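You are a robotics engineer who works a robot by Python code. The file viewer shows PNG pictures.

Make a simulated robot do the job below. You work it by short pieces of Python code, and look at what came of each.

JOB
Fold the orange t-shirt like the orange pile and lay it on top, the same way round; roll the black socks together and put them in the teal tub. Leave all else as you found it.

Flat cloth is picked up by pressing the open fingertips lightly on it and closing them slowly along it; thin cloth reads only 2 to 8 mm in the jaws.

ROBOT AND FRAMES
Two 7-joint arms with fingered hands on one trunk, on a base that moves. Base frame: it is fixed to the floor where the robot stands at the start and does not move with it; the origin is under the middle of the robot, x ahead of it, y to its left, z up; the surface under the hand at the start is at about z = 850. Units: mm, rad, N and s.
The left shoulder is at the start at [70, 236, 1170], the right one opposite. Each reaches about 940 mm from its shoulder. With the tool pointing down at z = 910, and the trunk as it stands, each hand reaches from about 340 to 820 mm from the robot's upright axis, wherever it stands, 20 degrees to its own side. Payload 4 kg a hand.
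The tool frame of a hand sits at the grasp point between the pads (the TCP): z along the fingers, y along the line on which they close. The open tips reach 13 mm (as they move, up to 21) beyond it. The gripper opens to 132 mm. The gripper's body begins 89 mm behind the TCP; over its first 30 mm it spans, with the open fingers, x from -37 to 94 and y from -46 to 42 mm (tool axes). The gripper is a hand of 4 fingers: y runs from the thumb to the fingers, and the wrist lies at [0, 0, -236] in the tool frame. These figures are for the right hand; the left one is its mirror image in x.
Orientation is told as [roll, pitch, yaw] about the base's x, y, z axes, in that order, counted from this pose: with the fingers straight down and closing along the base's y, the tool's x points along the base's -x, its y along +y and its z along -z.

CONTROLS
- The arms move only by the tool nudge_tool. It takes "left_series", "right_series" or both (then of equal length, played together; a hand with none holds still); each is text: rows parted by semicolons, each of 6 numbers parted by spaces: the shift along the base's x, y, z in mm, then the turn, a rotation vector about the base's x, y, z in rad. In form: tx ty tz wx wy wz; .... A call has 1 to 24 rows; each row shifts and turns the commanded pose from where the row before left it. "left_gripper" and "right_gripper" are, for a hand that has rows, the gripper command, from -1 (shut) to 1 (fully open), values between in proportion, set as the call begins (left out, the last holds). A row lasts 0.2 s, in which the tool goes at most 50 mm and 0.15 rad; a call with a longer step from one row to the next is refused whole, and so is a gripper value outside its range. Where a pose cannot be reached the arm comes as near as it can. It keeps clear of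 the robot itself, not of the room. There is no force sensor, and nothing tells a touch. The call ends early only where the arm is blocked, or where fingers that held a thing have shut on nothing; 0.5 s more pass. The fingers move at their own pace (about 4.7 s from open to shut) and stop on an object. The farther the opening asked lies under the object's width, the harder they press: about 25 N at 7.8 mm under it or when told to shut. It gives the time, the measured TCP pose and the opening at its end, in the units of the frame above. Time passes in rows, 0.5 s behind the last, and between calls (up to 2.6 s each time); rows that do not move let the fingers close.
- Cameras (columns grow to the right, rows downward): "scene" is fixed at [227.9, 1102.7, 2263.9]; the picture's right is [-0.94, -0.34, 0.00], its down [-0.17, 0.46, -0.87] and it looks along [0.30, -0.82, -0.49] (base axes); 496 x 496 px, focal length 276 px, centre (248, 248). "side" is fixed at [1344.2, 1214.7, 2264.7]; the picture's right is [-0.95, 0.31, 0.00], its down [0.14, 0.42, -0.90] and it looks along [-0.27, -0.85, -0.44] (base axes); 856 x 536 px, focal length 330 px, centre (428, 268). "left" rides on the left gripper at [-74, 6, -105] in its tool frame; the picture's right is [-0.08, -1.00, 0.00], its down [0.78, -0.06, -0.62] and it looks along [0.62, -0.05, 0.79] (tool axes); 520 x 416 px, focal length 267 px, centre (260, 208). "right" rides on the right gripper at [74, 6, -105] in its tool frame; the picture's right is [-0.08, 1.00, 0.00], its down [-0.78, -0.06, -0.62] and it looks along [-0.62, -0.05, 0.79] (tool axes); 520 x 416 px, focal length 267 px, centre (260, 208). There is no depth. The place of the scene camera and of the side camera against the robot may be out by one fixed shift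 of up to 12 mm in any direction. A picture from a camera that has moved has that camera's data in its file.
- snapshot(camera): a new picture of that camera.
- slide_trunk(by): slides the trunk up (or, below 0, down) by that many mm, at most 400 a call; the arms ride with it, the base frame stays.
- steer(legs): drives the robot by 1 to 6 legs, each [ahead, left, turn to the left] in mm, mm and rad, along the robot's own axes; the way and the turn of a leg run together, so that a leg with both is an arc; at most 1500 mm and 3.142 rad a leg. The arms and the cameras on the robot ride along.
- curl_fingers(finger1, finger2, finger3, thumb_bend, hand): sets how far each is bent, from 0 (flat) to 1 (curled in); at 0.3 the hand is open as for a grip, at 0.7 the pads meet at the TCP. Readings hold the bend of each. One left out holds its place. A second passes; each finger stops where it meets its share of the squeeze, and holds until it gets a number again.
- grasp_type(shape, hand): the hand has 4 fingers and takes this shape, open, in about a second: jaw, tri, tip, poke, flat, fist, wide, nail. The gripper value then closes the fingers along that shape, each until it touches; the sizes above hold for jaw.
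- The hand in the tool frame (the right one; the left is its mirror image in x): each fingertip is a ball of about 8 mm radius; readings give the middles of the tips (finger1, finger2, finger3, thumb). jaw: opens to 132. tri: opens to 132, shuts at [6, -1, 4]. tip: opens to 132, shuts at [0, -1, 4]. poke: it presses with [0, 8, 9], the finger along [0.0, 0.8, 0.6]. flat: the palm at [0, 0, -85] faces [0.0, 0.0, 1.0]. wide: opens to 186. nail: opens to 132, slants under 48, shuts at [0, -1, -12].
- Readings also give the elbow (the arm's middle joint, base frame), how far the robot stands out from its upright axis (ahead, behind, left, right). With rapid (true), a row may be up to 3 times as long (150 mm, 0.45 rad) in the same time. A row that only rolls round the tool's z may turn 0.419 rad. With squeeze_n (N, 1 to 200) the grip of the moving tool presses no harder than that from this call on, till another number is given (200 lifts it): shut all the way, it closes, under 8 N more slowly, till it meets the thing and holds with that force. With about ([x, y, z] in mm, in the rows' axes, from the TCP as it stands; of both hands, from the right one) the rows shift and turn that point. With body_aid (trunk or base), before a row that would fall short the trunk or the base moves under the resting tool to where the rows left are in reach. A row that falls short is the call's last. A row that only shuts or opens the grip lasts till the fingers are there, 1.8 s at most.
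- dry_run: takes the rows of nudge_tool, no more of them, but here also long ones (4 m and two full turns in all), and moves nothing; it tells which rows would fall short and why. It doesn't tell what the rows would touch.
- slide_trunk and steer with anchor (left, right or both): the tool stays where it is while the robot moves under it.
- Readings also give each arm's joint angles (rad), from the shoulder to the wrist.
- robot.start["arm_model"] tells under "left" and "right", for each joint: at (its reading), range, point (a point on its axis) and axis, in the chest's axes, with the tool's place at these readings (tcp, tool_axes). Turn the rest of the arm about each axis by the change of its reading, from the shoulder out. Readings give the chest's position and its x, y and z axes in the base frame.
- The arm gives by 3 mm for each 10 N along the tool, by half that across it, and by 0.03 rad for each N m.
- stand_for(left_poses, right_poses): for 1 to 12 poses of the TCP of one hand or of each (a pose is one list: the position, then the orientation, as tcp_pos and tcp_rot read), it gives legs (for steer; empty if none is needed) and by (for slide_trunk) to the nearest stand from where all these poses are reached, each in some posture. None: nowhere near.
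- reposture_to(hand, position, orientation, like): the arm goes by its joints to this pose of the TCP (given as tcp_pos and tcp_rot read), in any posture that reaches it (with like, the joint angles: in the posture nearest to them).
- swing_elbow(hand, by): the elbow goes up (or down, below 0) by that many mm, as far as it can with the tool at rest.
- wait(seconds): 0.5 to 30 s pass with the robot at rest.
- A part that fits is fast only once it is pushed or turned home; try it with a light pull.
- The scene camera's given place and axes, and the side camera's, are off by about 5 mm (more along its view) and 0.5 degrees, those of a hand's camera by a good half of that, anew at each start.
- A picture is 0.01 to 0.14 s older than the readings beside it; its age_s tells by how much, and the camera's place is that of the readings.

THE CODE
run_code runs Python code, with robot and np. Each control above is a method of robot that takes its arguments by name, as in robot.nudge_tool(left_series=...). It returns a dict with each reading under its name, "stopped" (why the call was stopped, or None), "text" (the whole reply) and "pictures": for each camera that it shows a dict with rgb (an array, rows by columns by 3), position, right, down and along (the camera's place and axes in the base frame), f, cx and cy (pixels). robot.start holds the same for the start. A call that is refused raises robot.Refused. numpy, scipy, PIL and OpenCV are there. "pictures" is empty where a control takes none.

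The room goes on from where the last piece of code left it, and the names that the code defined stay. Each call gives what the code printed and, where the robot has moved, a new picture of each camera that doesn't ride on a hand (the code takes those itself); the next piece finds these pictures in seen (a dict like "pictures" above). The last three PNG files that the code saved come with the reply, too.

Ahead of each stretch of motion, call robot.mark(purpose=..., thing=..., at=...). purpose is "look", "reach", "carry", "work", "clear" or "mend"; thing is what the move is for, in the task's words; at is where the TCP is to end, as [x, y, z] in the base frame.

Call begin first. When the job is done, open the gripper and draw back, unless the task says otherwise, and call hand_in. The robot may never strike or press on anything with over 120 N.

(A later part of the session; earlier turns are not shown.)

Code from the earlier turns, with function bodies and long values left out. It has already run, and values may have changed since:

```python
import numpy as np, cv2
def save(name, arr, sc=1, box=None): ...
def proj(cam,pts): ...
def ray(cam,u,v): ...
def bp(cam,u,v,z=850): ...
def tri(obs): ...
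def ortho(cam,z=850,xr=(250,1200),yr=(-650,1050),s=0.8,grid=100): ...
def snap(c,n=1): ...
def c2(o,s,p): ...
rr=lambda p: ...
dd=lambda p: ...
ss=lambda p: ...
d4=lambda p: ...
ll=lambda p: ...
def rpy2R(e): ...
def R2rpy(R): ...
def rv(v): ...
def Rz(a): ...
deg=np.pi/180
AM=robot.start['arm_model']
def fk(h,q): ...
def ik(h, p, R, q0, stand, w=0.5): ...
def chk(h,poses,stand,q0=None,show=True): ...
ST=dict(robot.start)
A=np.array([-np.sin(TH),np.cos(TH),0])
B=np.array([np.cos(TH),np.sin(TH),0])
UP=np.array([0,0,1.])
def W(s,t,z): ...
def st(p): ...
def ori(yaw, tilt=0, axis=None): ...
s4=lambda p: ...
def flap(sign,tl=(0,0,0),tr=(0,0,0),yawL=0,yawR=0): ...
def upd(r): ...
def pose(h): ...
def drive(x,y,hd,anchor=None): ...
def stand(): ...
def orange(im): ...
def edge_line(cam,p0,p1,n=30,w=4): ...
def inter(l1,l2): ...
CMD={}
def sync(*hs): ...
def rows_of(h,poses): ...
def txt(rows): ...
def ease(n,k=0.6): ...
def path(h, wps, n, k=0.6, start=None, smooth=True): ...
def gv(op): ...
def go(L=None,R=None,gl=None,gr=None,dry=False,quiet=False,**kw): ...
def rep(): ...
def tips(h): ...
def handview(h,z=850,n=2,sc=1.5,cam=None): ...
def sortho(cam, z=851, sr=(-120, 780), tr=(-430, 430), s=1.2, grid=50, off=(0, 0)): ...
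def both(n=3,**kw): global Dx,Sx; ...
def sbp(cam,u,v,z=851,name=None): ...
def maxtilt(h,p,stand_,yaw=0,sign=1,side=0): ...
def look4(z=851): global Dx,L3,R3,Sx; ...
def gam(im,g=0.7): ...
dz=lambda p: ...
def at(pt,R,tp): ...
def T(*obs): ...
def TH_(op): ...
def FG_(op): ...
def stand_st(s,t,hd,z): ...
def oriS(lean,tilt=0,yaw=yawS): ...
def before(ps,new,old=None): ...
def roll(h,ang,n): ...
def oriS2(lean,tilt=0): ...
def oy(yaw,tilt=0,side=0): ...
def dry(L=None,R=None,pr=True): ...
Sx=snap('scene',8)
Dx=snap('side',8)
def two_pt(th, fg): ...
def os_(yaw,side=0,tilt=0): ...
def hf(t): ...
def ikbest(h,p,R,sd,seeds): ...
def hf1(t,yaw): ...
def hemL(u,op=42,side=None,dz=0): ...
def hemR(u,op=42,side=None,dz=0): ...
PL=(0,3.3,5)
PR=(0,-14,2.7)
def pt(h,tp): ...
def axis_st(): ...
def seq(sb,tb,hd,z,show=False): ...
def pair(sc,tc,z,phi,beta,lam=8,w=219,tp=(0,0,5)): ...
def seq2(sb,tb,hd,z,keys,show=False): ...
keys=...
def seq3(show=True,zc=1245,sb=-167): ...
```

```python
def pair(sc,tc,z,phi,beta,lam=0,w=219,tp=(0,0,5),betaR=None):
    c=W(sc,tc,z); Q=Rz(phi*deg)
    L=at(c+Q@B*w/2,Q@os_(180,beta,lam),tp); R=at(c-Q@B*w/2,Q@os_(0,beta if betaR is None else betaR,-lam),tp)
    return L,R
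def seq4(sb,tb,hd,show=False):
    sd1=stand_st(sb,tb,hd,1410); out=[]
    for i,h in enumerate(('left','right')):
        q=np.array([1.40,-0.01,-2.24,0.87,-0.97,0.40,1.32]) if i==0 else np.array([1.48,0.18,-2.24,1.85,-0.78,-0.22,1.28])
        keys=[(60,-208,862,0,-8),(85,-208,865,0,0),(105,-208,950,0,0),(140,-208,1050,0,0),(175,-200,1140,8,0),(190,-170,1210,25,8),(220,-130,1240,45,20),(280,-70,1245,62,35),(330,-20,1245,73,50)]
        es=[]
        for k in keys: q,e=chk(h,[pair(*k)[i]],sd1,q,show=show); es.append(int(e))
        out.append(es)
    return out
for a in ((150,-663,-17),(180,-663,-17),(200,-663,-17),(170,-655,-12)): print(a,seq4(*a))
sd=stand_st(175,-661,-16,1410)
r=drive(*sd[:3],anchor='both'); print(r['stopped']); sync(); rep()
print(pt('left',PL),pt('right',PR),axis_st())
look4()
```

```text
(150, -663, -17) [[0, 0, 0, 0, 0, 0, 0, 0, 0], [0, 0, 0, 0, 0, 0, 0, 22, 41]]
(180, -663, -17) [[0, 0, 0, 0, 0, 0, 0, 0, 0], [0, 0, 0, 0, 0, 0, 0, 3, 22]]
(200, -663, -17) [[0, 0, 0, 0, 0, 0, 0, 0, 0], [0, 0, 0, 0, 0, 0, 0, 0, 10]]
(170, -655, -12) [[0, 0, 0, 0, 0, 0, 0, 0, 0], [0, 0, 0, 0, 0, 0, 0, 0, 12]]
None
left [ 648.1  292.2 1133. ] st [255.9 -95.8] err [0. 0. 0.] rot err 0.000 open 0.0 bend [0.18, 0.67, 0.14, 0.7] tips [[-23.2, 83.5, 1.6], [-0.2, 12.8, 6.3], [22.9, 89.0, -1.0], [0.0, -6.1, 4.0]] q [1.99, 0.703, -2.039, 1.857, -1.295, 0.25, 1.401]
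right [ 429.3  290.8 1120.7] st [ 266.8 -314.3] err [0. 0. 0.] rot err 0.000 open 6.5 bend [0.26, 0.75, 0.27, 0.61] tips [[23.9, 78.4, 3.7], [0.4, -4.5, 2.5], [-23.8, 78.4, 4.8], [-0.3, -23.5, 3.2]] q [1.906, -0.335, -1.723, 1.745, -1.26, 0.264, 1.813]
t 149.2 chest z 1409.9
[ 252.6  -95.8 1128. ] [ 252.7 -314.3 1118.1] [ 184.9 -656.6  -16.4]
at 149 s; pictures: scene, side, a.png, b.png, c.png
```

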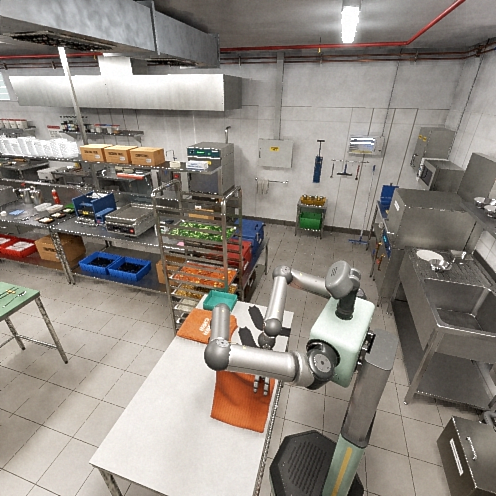

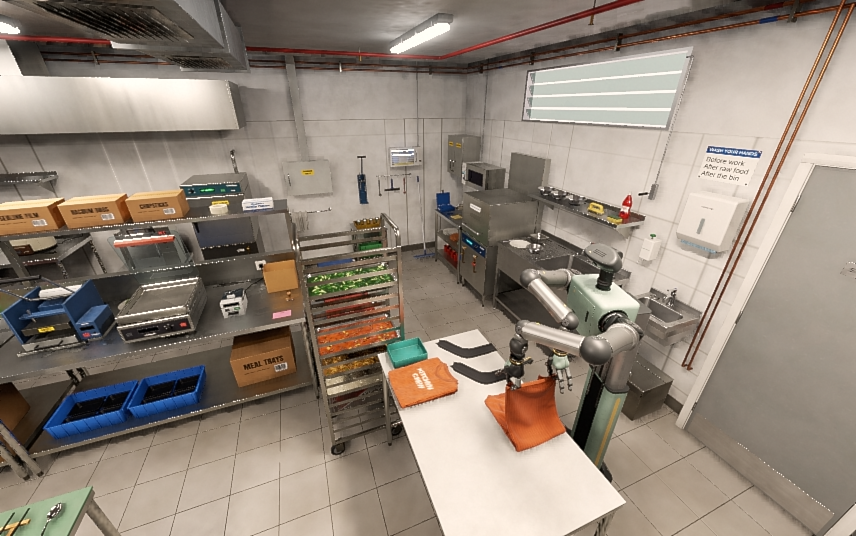

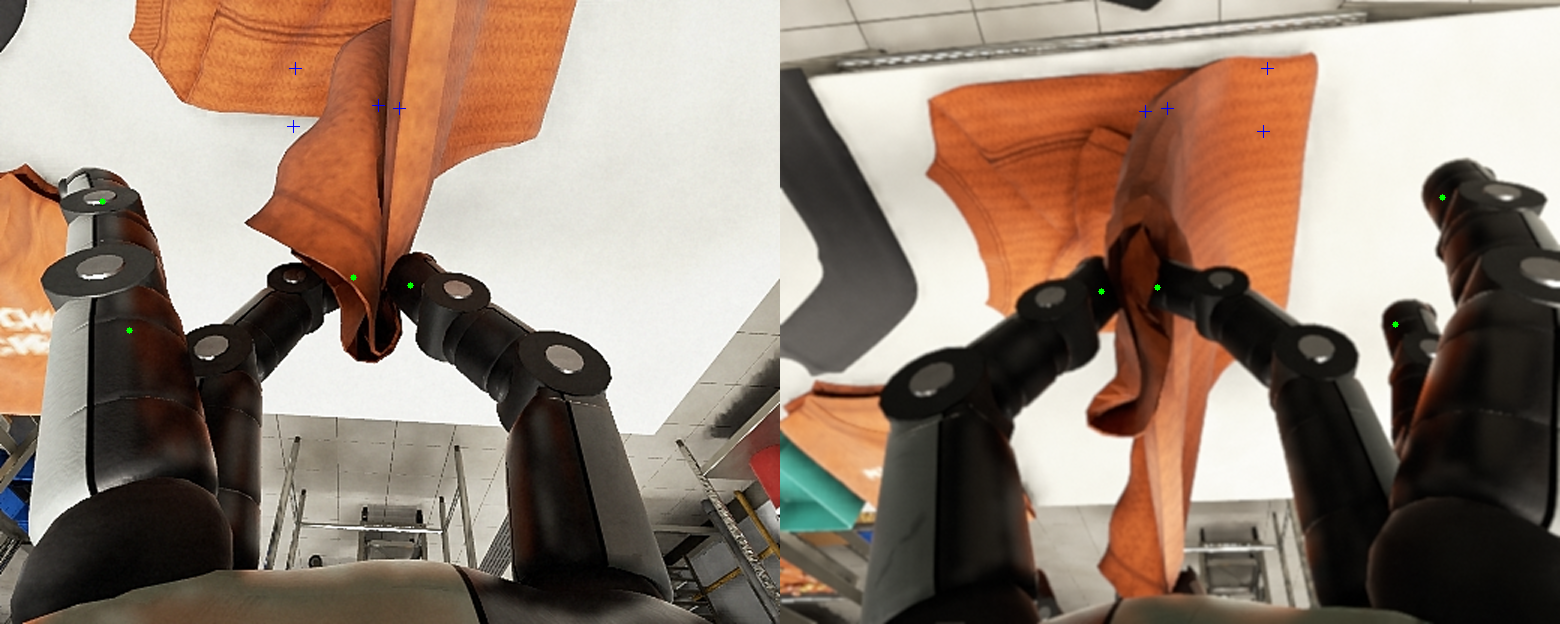

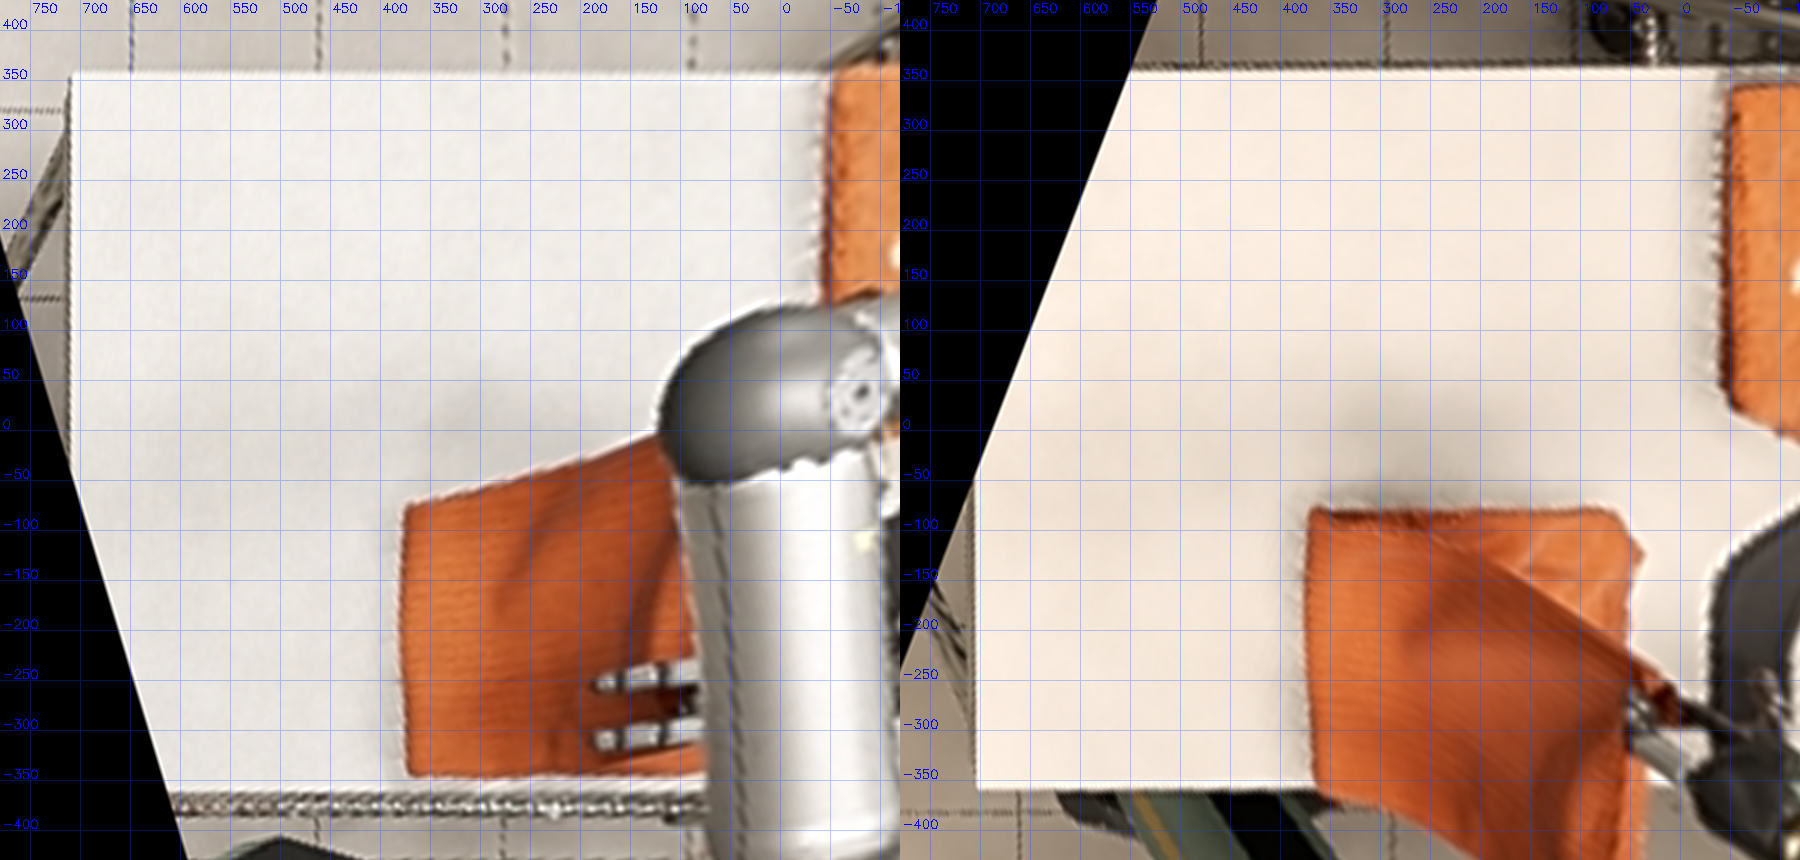

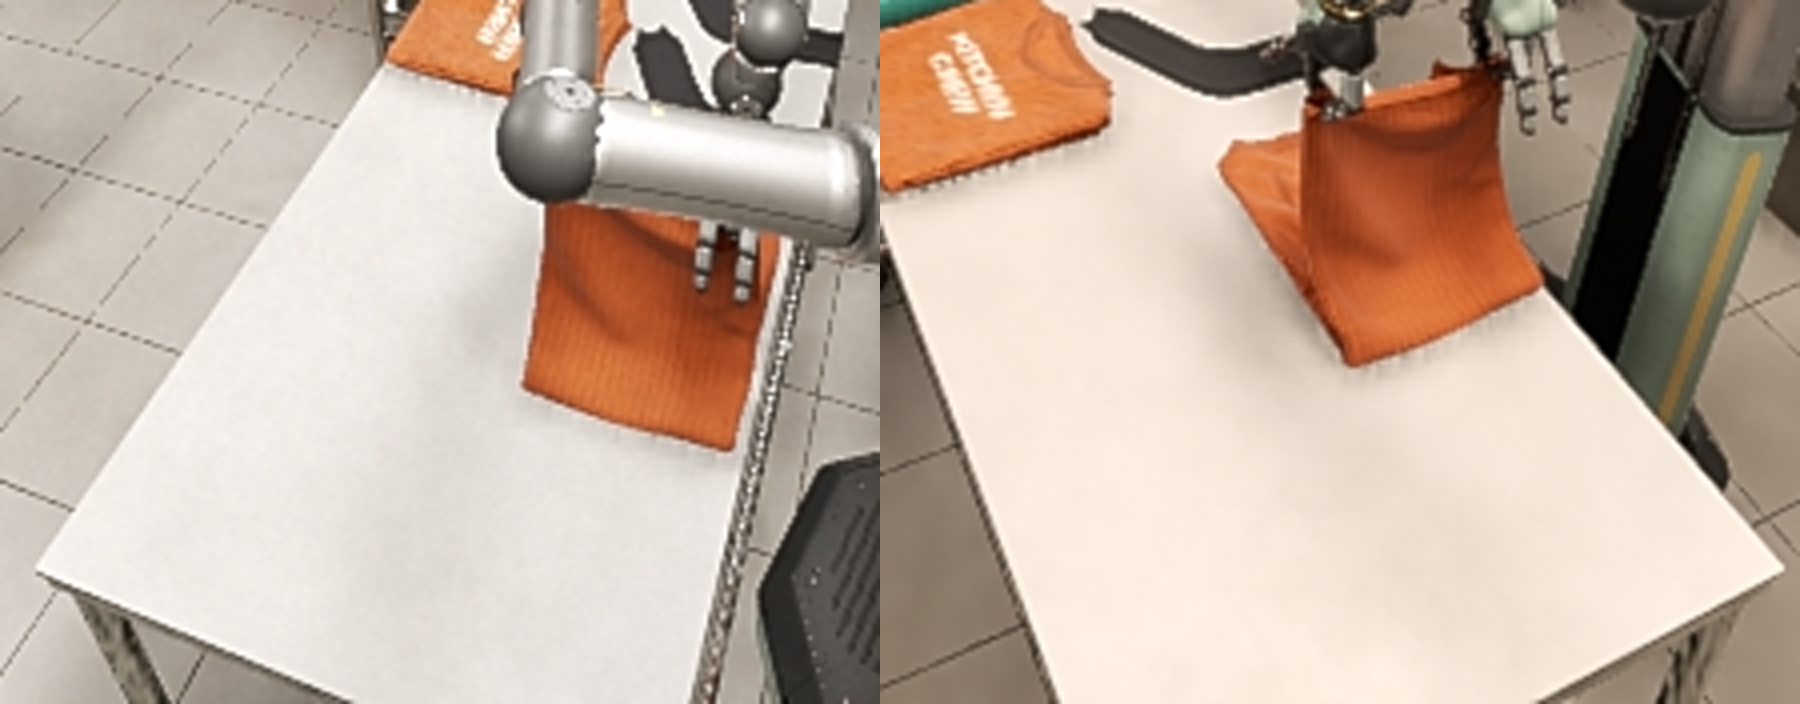

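```python
Lw=[at(W(s,t,z),os_(180,sd_),PL) for s,t,z,sd_ in((195,-97,1058,-3),(140,-97,985,-6),(98,-97,918,-8))]
Rw=[at(W(s,t,z),os_(0,sd_),PR) for s,t,z,sd_ in((193,-316,1050,-6),(137,-318,980,-13),(95,-319,915,-18))]
Lp=path('left',Lw,11); Rp=path('right',Rw,11)
if dry(Lp,Rp):
    go(Lp,Rp); print(pt('left',PL),pt('right',PR)); look4()
```

```text
['every row is in reach']
left [655.6 134.2 923.4] st [ 97.8 -97.1] err [ 0.1 -2.8 -0. ] rot err 0.004 open 0.0 bend [0.18, 0.67, 0.14, 0.7] tips [[-23.2, 83.5, 1.6], [-0.2, 12.8, 6.3], [22.9, 89.0, -1.0], [0.0, -6.1, 4.0]] q [1.541, 0.044, -2.176, 1.182, -1.129, 0.169, 1.464]
right [433.1 129.3 922.2] st [ 105.3 -319.5] err [-0.4 -2.2  0.3] rot err 0.005 open 6.6 bend [0.26, 0.75, 0.27, 0.61] tips [[23.9, 78.4, 3.7], [0.4, -4.5, 2.5], [-23.8, 78.4, 4.8], [-0.3, -23.5, 3.2]] q [1.496, 0.302, -2.154, 1.974, -0.714, -0.208, 1.244]
t 152.7 chest z 1409.9
[ 95.2 -97.1 918. ] [  92.8 -319.5  915.3]
at 153 s; pictures: scene, side, a.png, b.png, c.png
```

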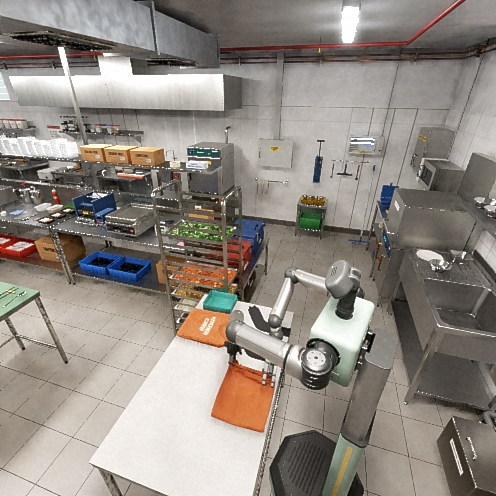

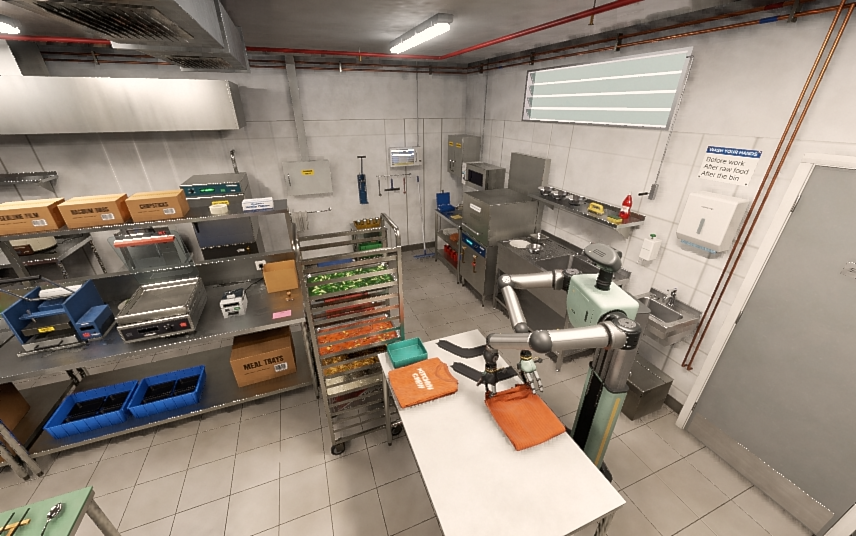

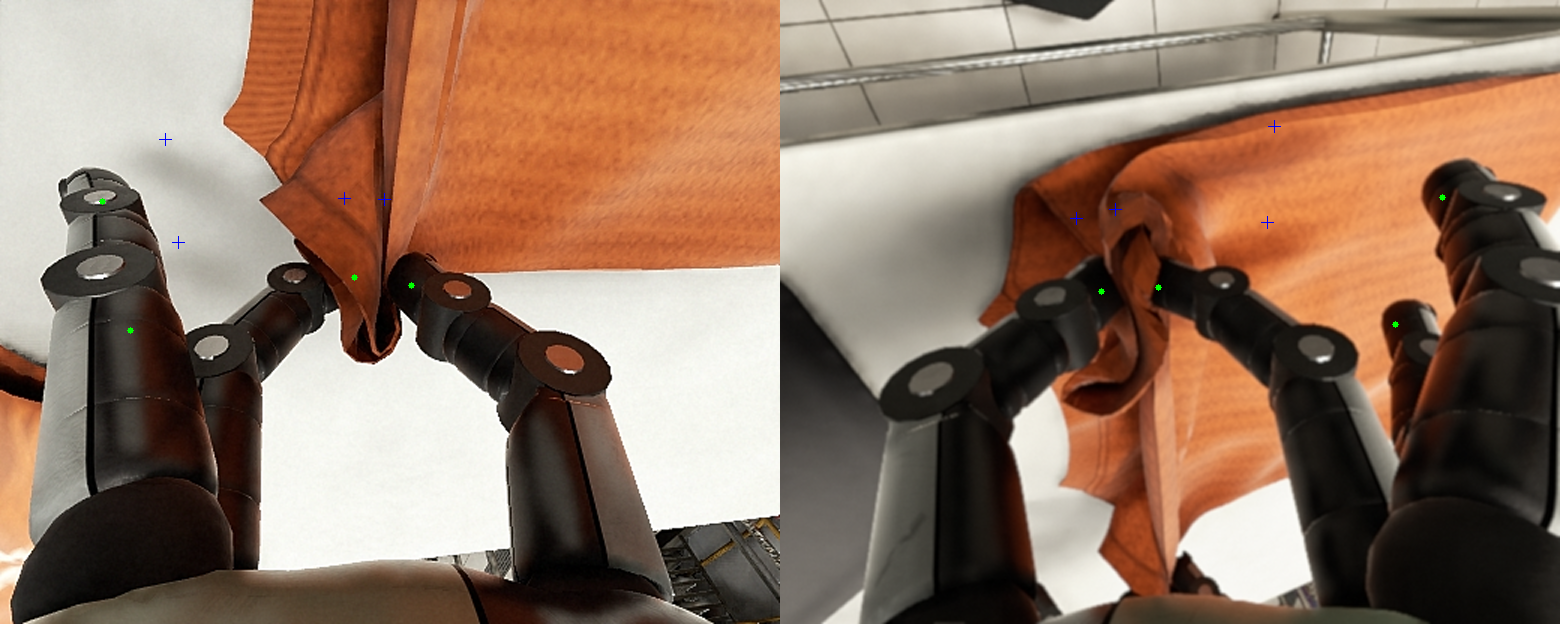

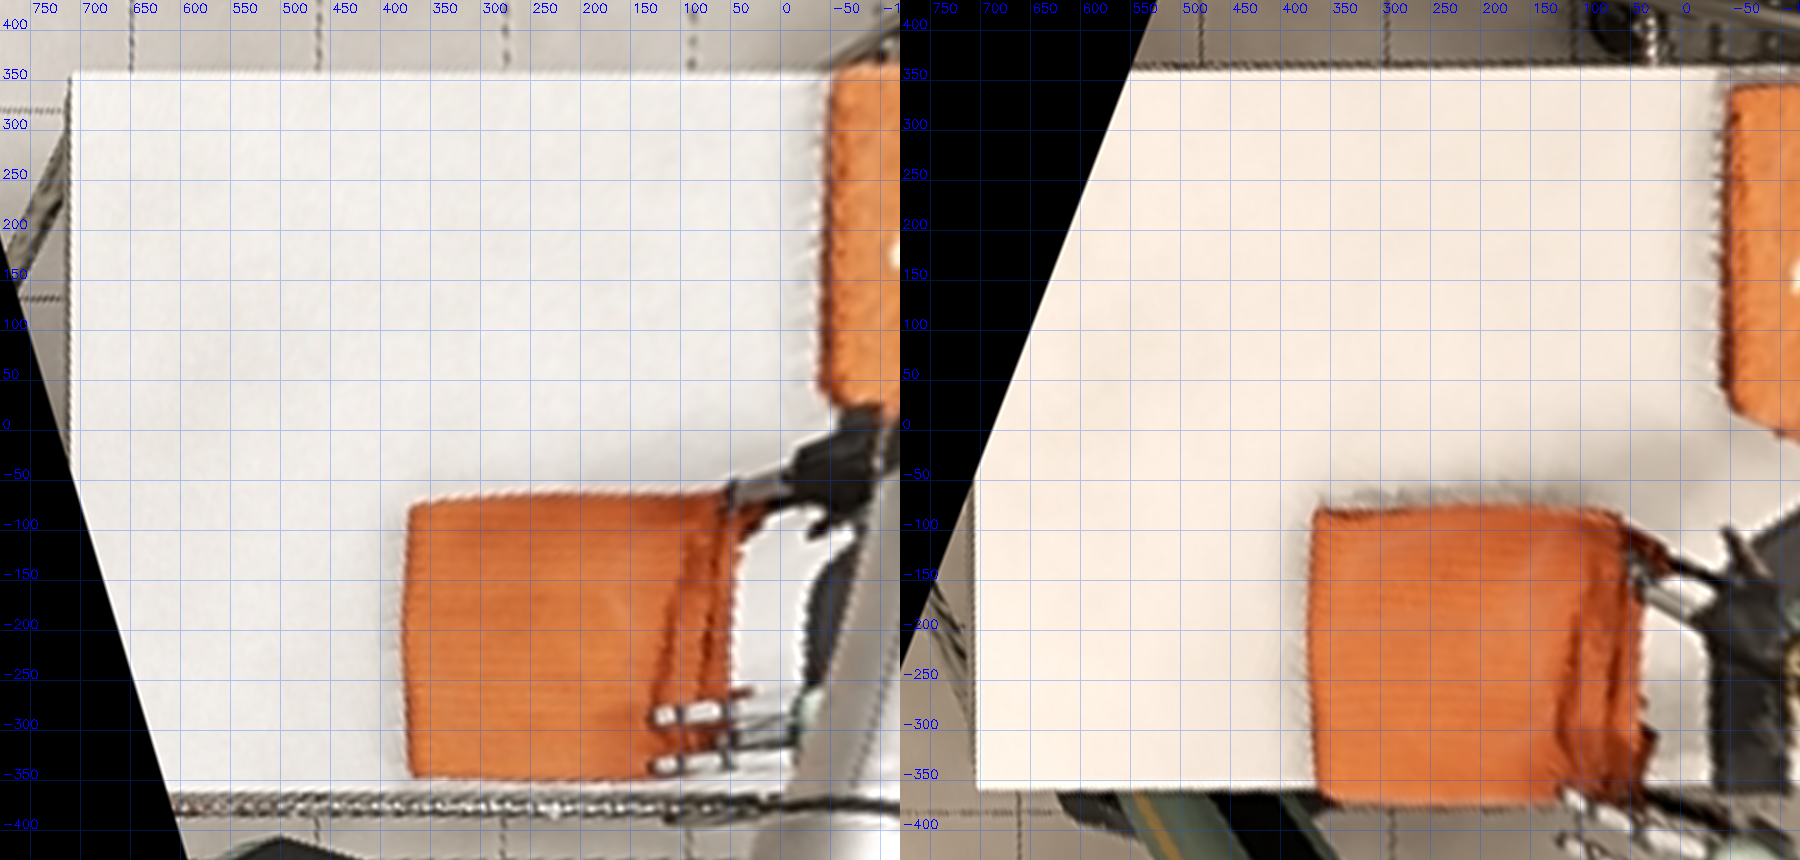

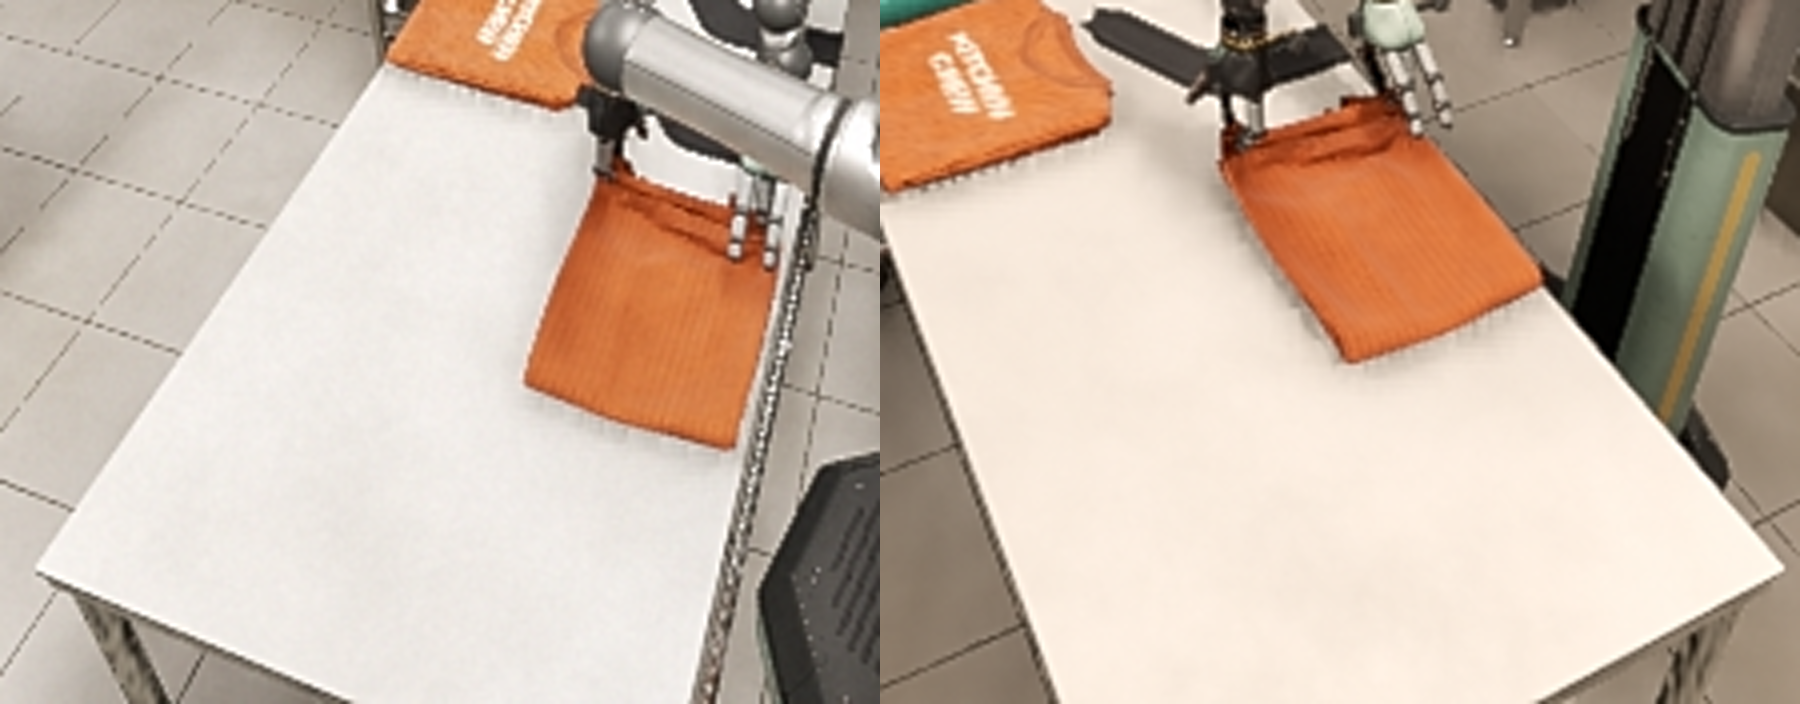

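```python
Lp=path('left',[at(W(69,-97,874),os_(180,-8),PL)],4,k=0.4); Rp=path('right',[at(W(61,-320,873),os_(0,-22),PR)],4,k=0.4)
assert dry(Lp,Rp)
go(Lp,Rp,quiet=True); print(pt('left',PL),pt('right',PR))
robot.mark(purpose='reach',thing='folded orange t-shirt (collar end)',at=[float(v) for v in W(82,-120,862)])
pl,Rl=CMD['left']; pr,Rr=CMD['right']
Lw=[(pl-13*A+2*UP,os_(180,-5)),(pl-12*A+20*UP-3*B,os_(180,-2,2)),(W(82,-120,905),os_(180,0,6))]
Rw=[(pr-24*A+2*UP,os_(0,-18)),(pr-24*A+22*UP+4*B,os_(0,-12,-2)),(W(78,-288,905),os_(0,-4,-6))]
Lp=path('left',Lw[:1],4,k=0.2); Lp+=path('left',Lw[1:],6,start=Lp[-1]); Rp=path('right',Rw[:1],4,k=0.2); Rp+=path('right',Rw[1:],6,start=Rp[-1])
if dry(Lp,Rp):
    go(Lp,Rp,42,42); look4()
```

```text
['every row is in reach']
[ 66.  -97.6 874.5] [  58.8 -321.1  873. ]
['every row is in reach']
left [633.7 115.  905.2] st [  79.8 -120. ] err [ 0.1 -2.2  0.2] rot err 0.004 open 41.8 bend [0.02, 0.57, 0.02, 0.57] tips [[-23.3, 101.9, -11.8], [-0.3, 28.7, 4.4], [22.7, 102.1, -12.6], [-0.4, -30.7, 3.7]] q [1.457, 0.133, -2.061, 1.194, -1.077, 0.168, 1.393]
right [466.1 102.  905.6] st [  76.2 -288.1] err [ 0.  -1.8  0.6] rot err 0.002 open 41.7 bend [0.01, 0.57, 0.01, 0.57] tips [[22.9, 103.3, -11.7], [0.5, 28.6, 4.9], [-23.7, 102.4, -10.4], [-0.2, -30.2, 4.8]] q [1.457, 0.183, -2.103, 1.887, -0.976, -0.365, 1.346]
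t 156.6 chest z 1409.8
at 157 s; pictures: scene, side, a.png, b.png, c.png
```

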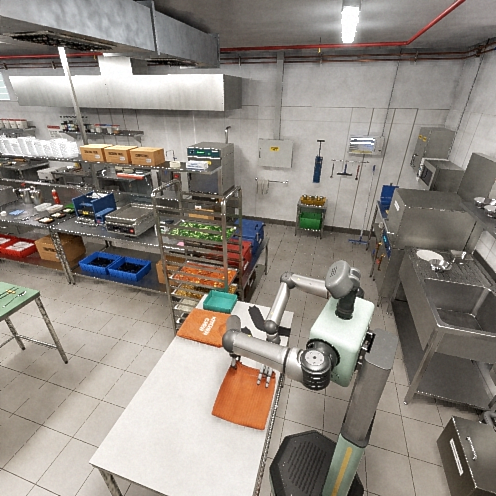

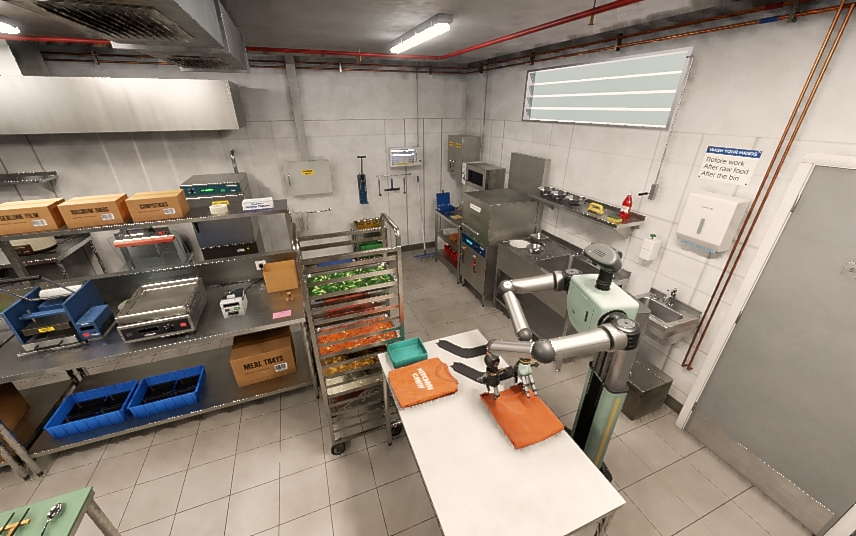

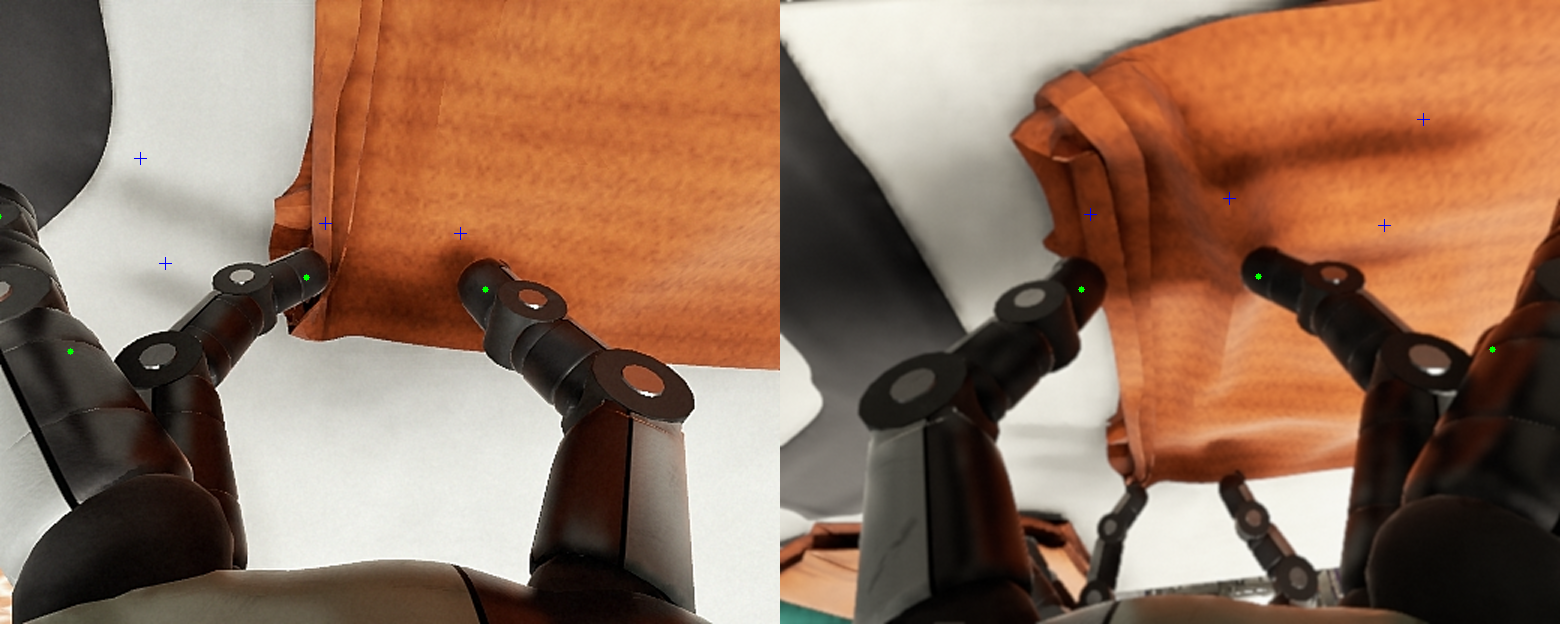

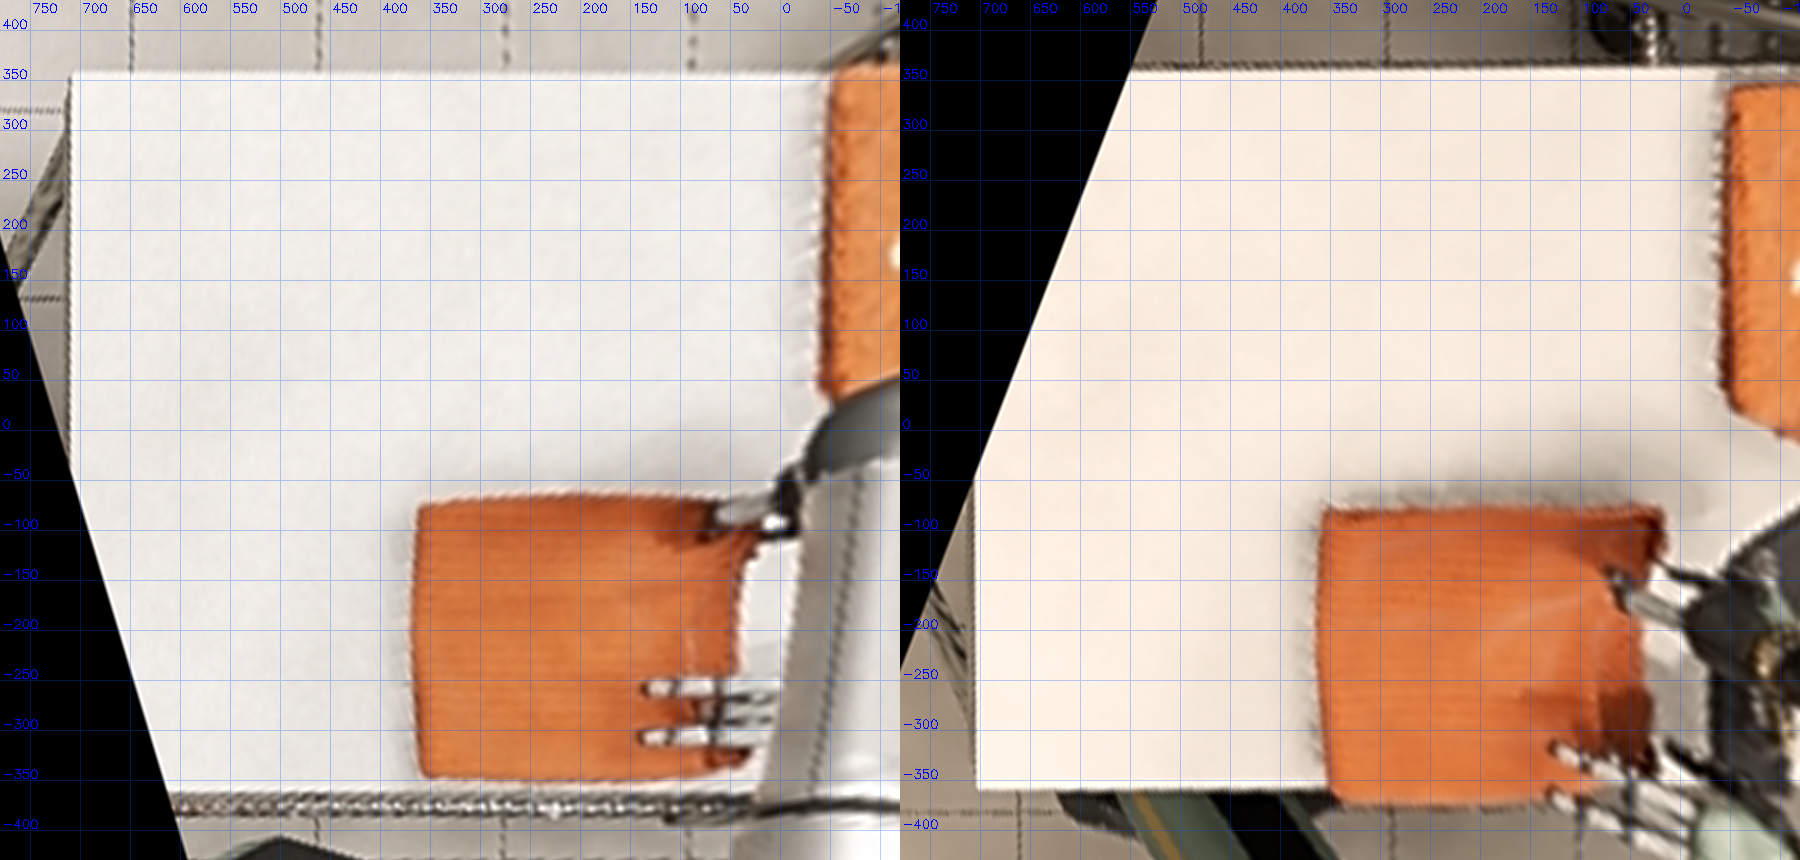

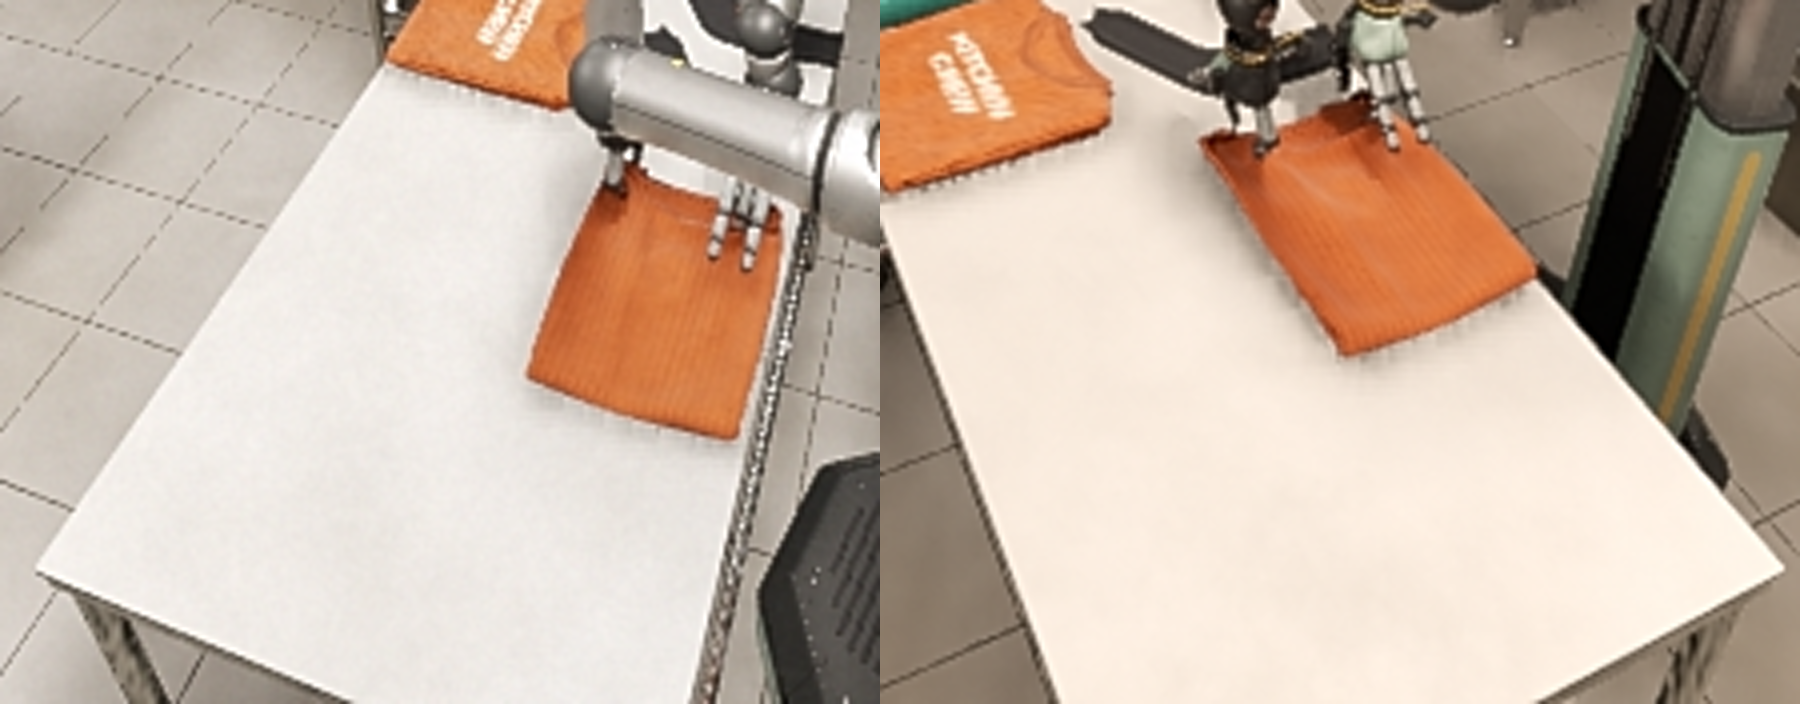

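```python
L3=snap('left',4); R3=snap('right',4)
save('a.png',np.hstack([cv2.resize(gam(L3['rgb'][0:260,140:340]),None,fx=4,fy=4,interpolation=cv2.INTER_CUBIC),cv2.resize(gam(R3['rgb'][20:280,130:350]),None,fx=4,fy=4,interpolation=cv2.INTER_CUBIC)]))
save('b.png',np.hstack([sortho(L3,z=860,sr=(-30,220),tr=(-380,-40),s=3,grid=20),sortho(R3,z=860,sr=(-30,220),tr=(-380,-40),s=3,grid=20)]))
save('c.png',np.hstack([cv2.resize(Dx['rgb'][375:455,470:570],None,fx=9,fy=9,interpolation=cv2.INTER_CUBIC),cv2.resize(Sx['rgb'][355:435,200:290],None,fx=9,fy=9,interpolation=cv2.INTER_CUBIC)]))
```

```text
at 157 s; pictures: a.png, b.png, c.png
```

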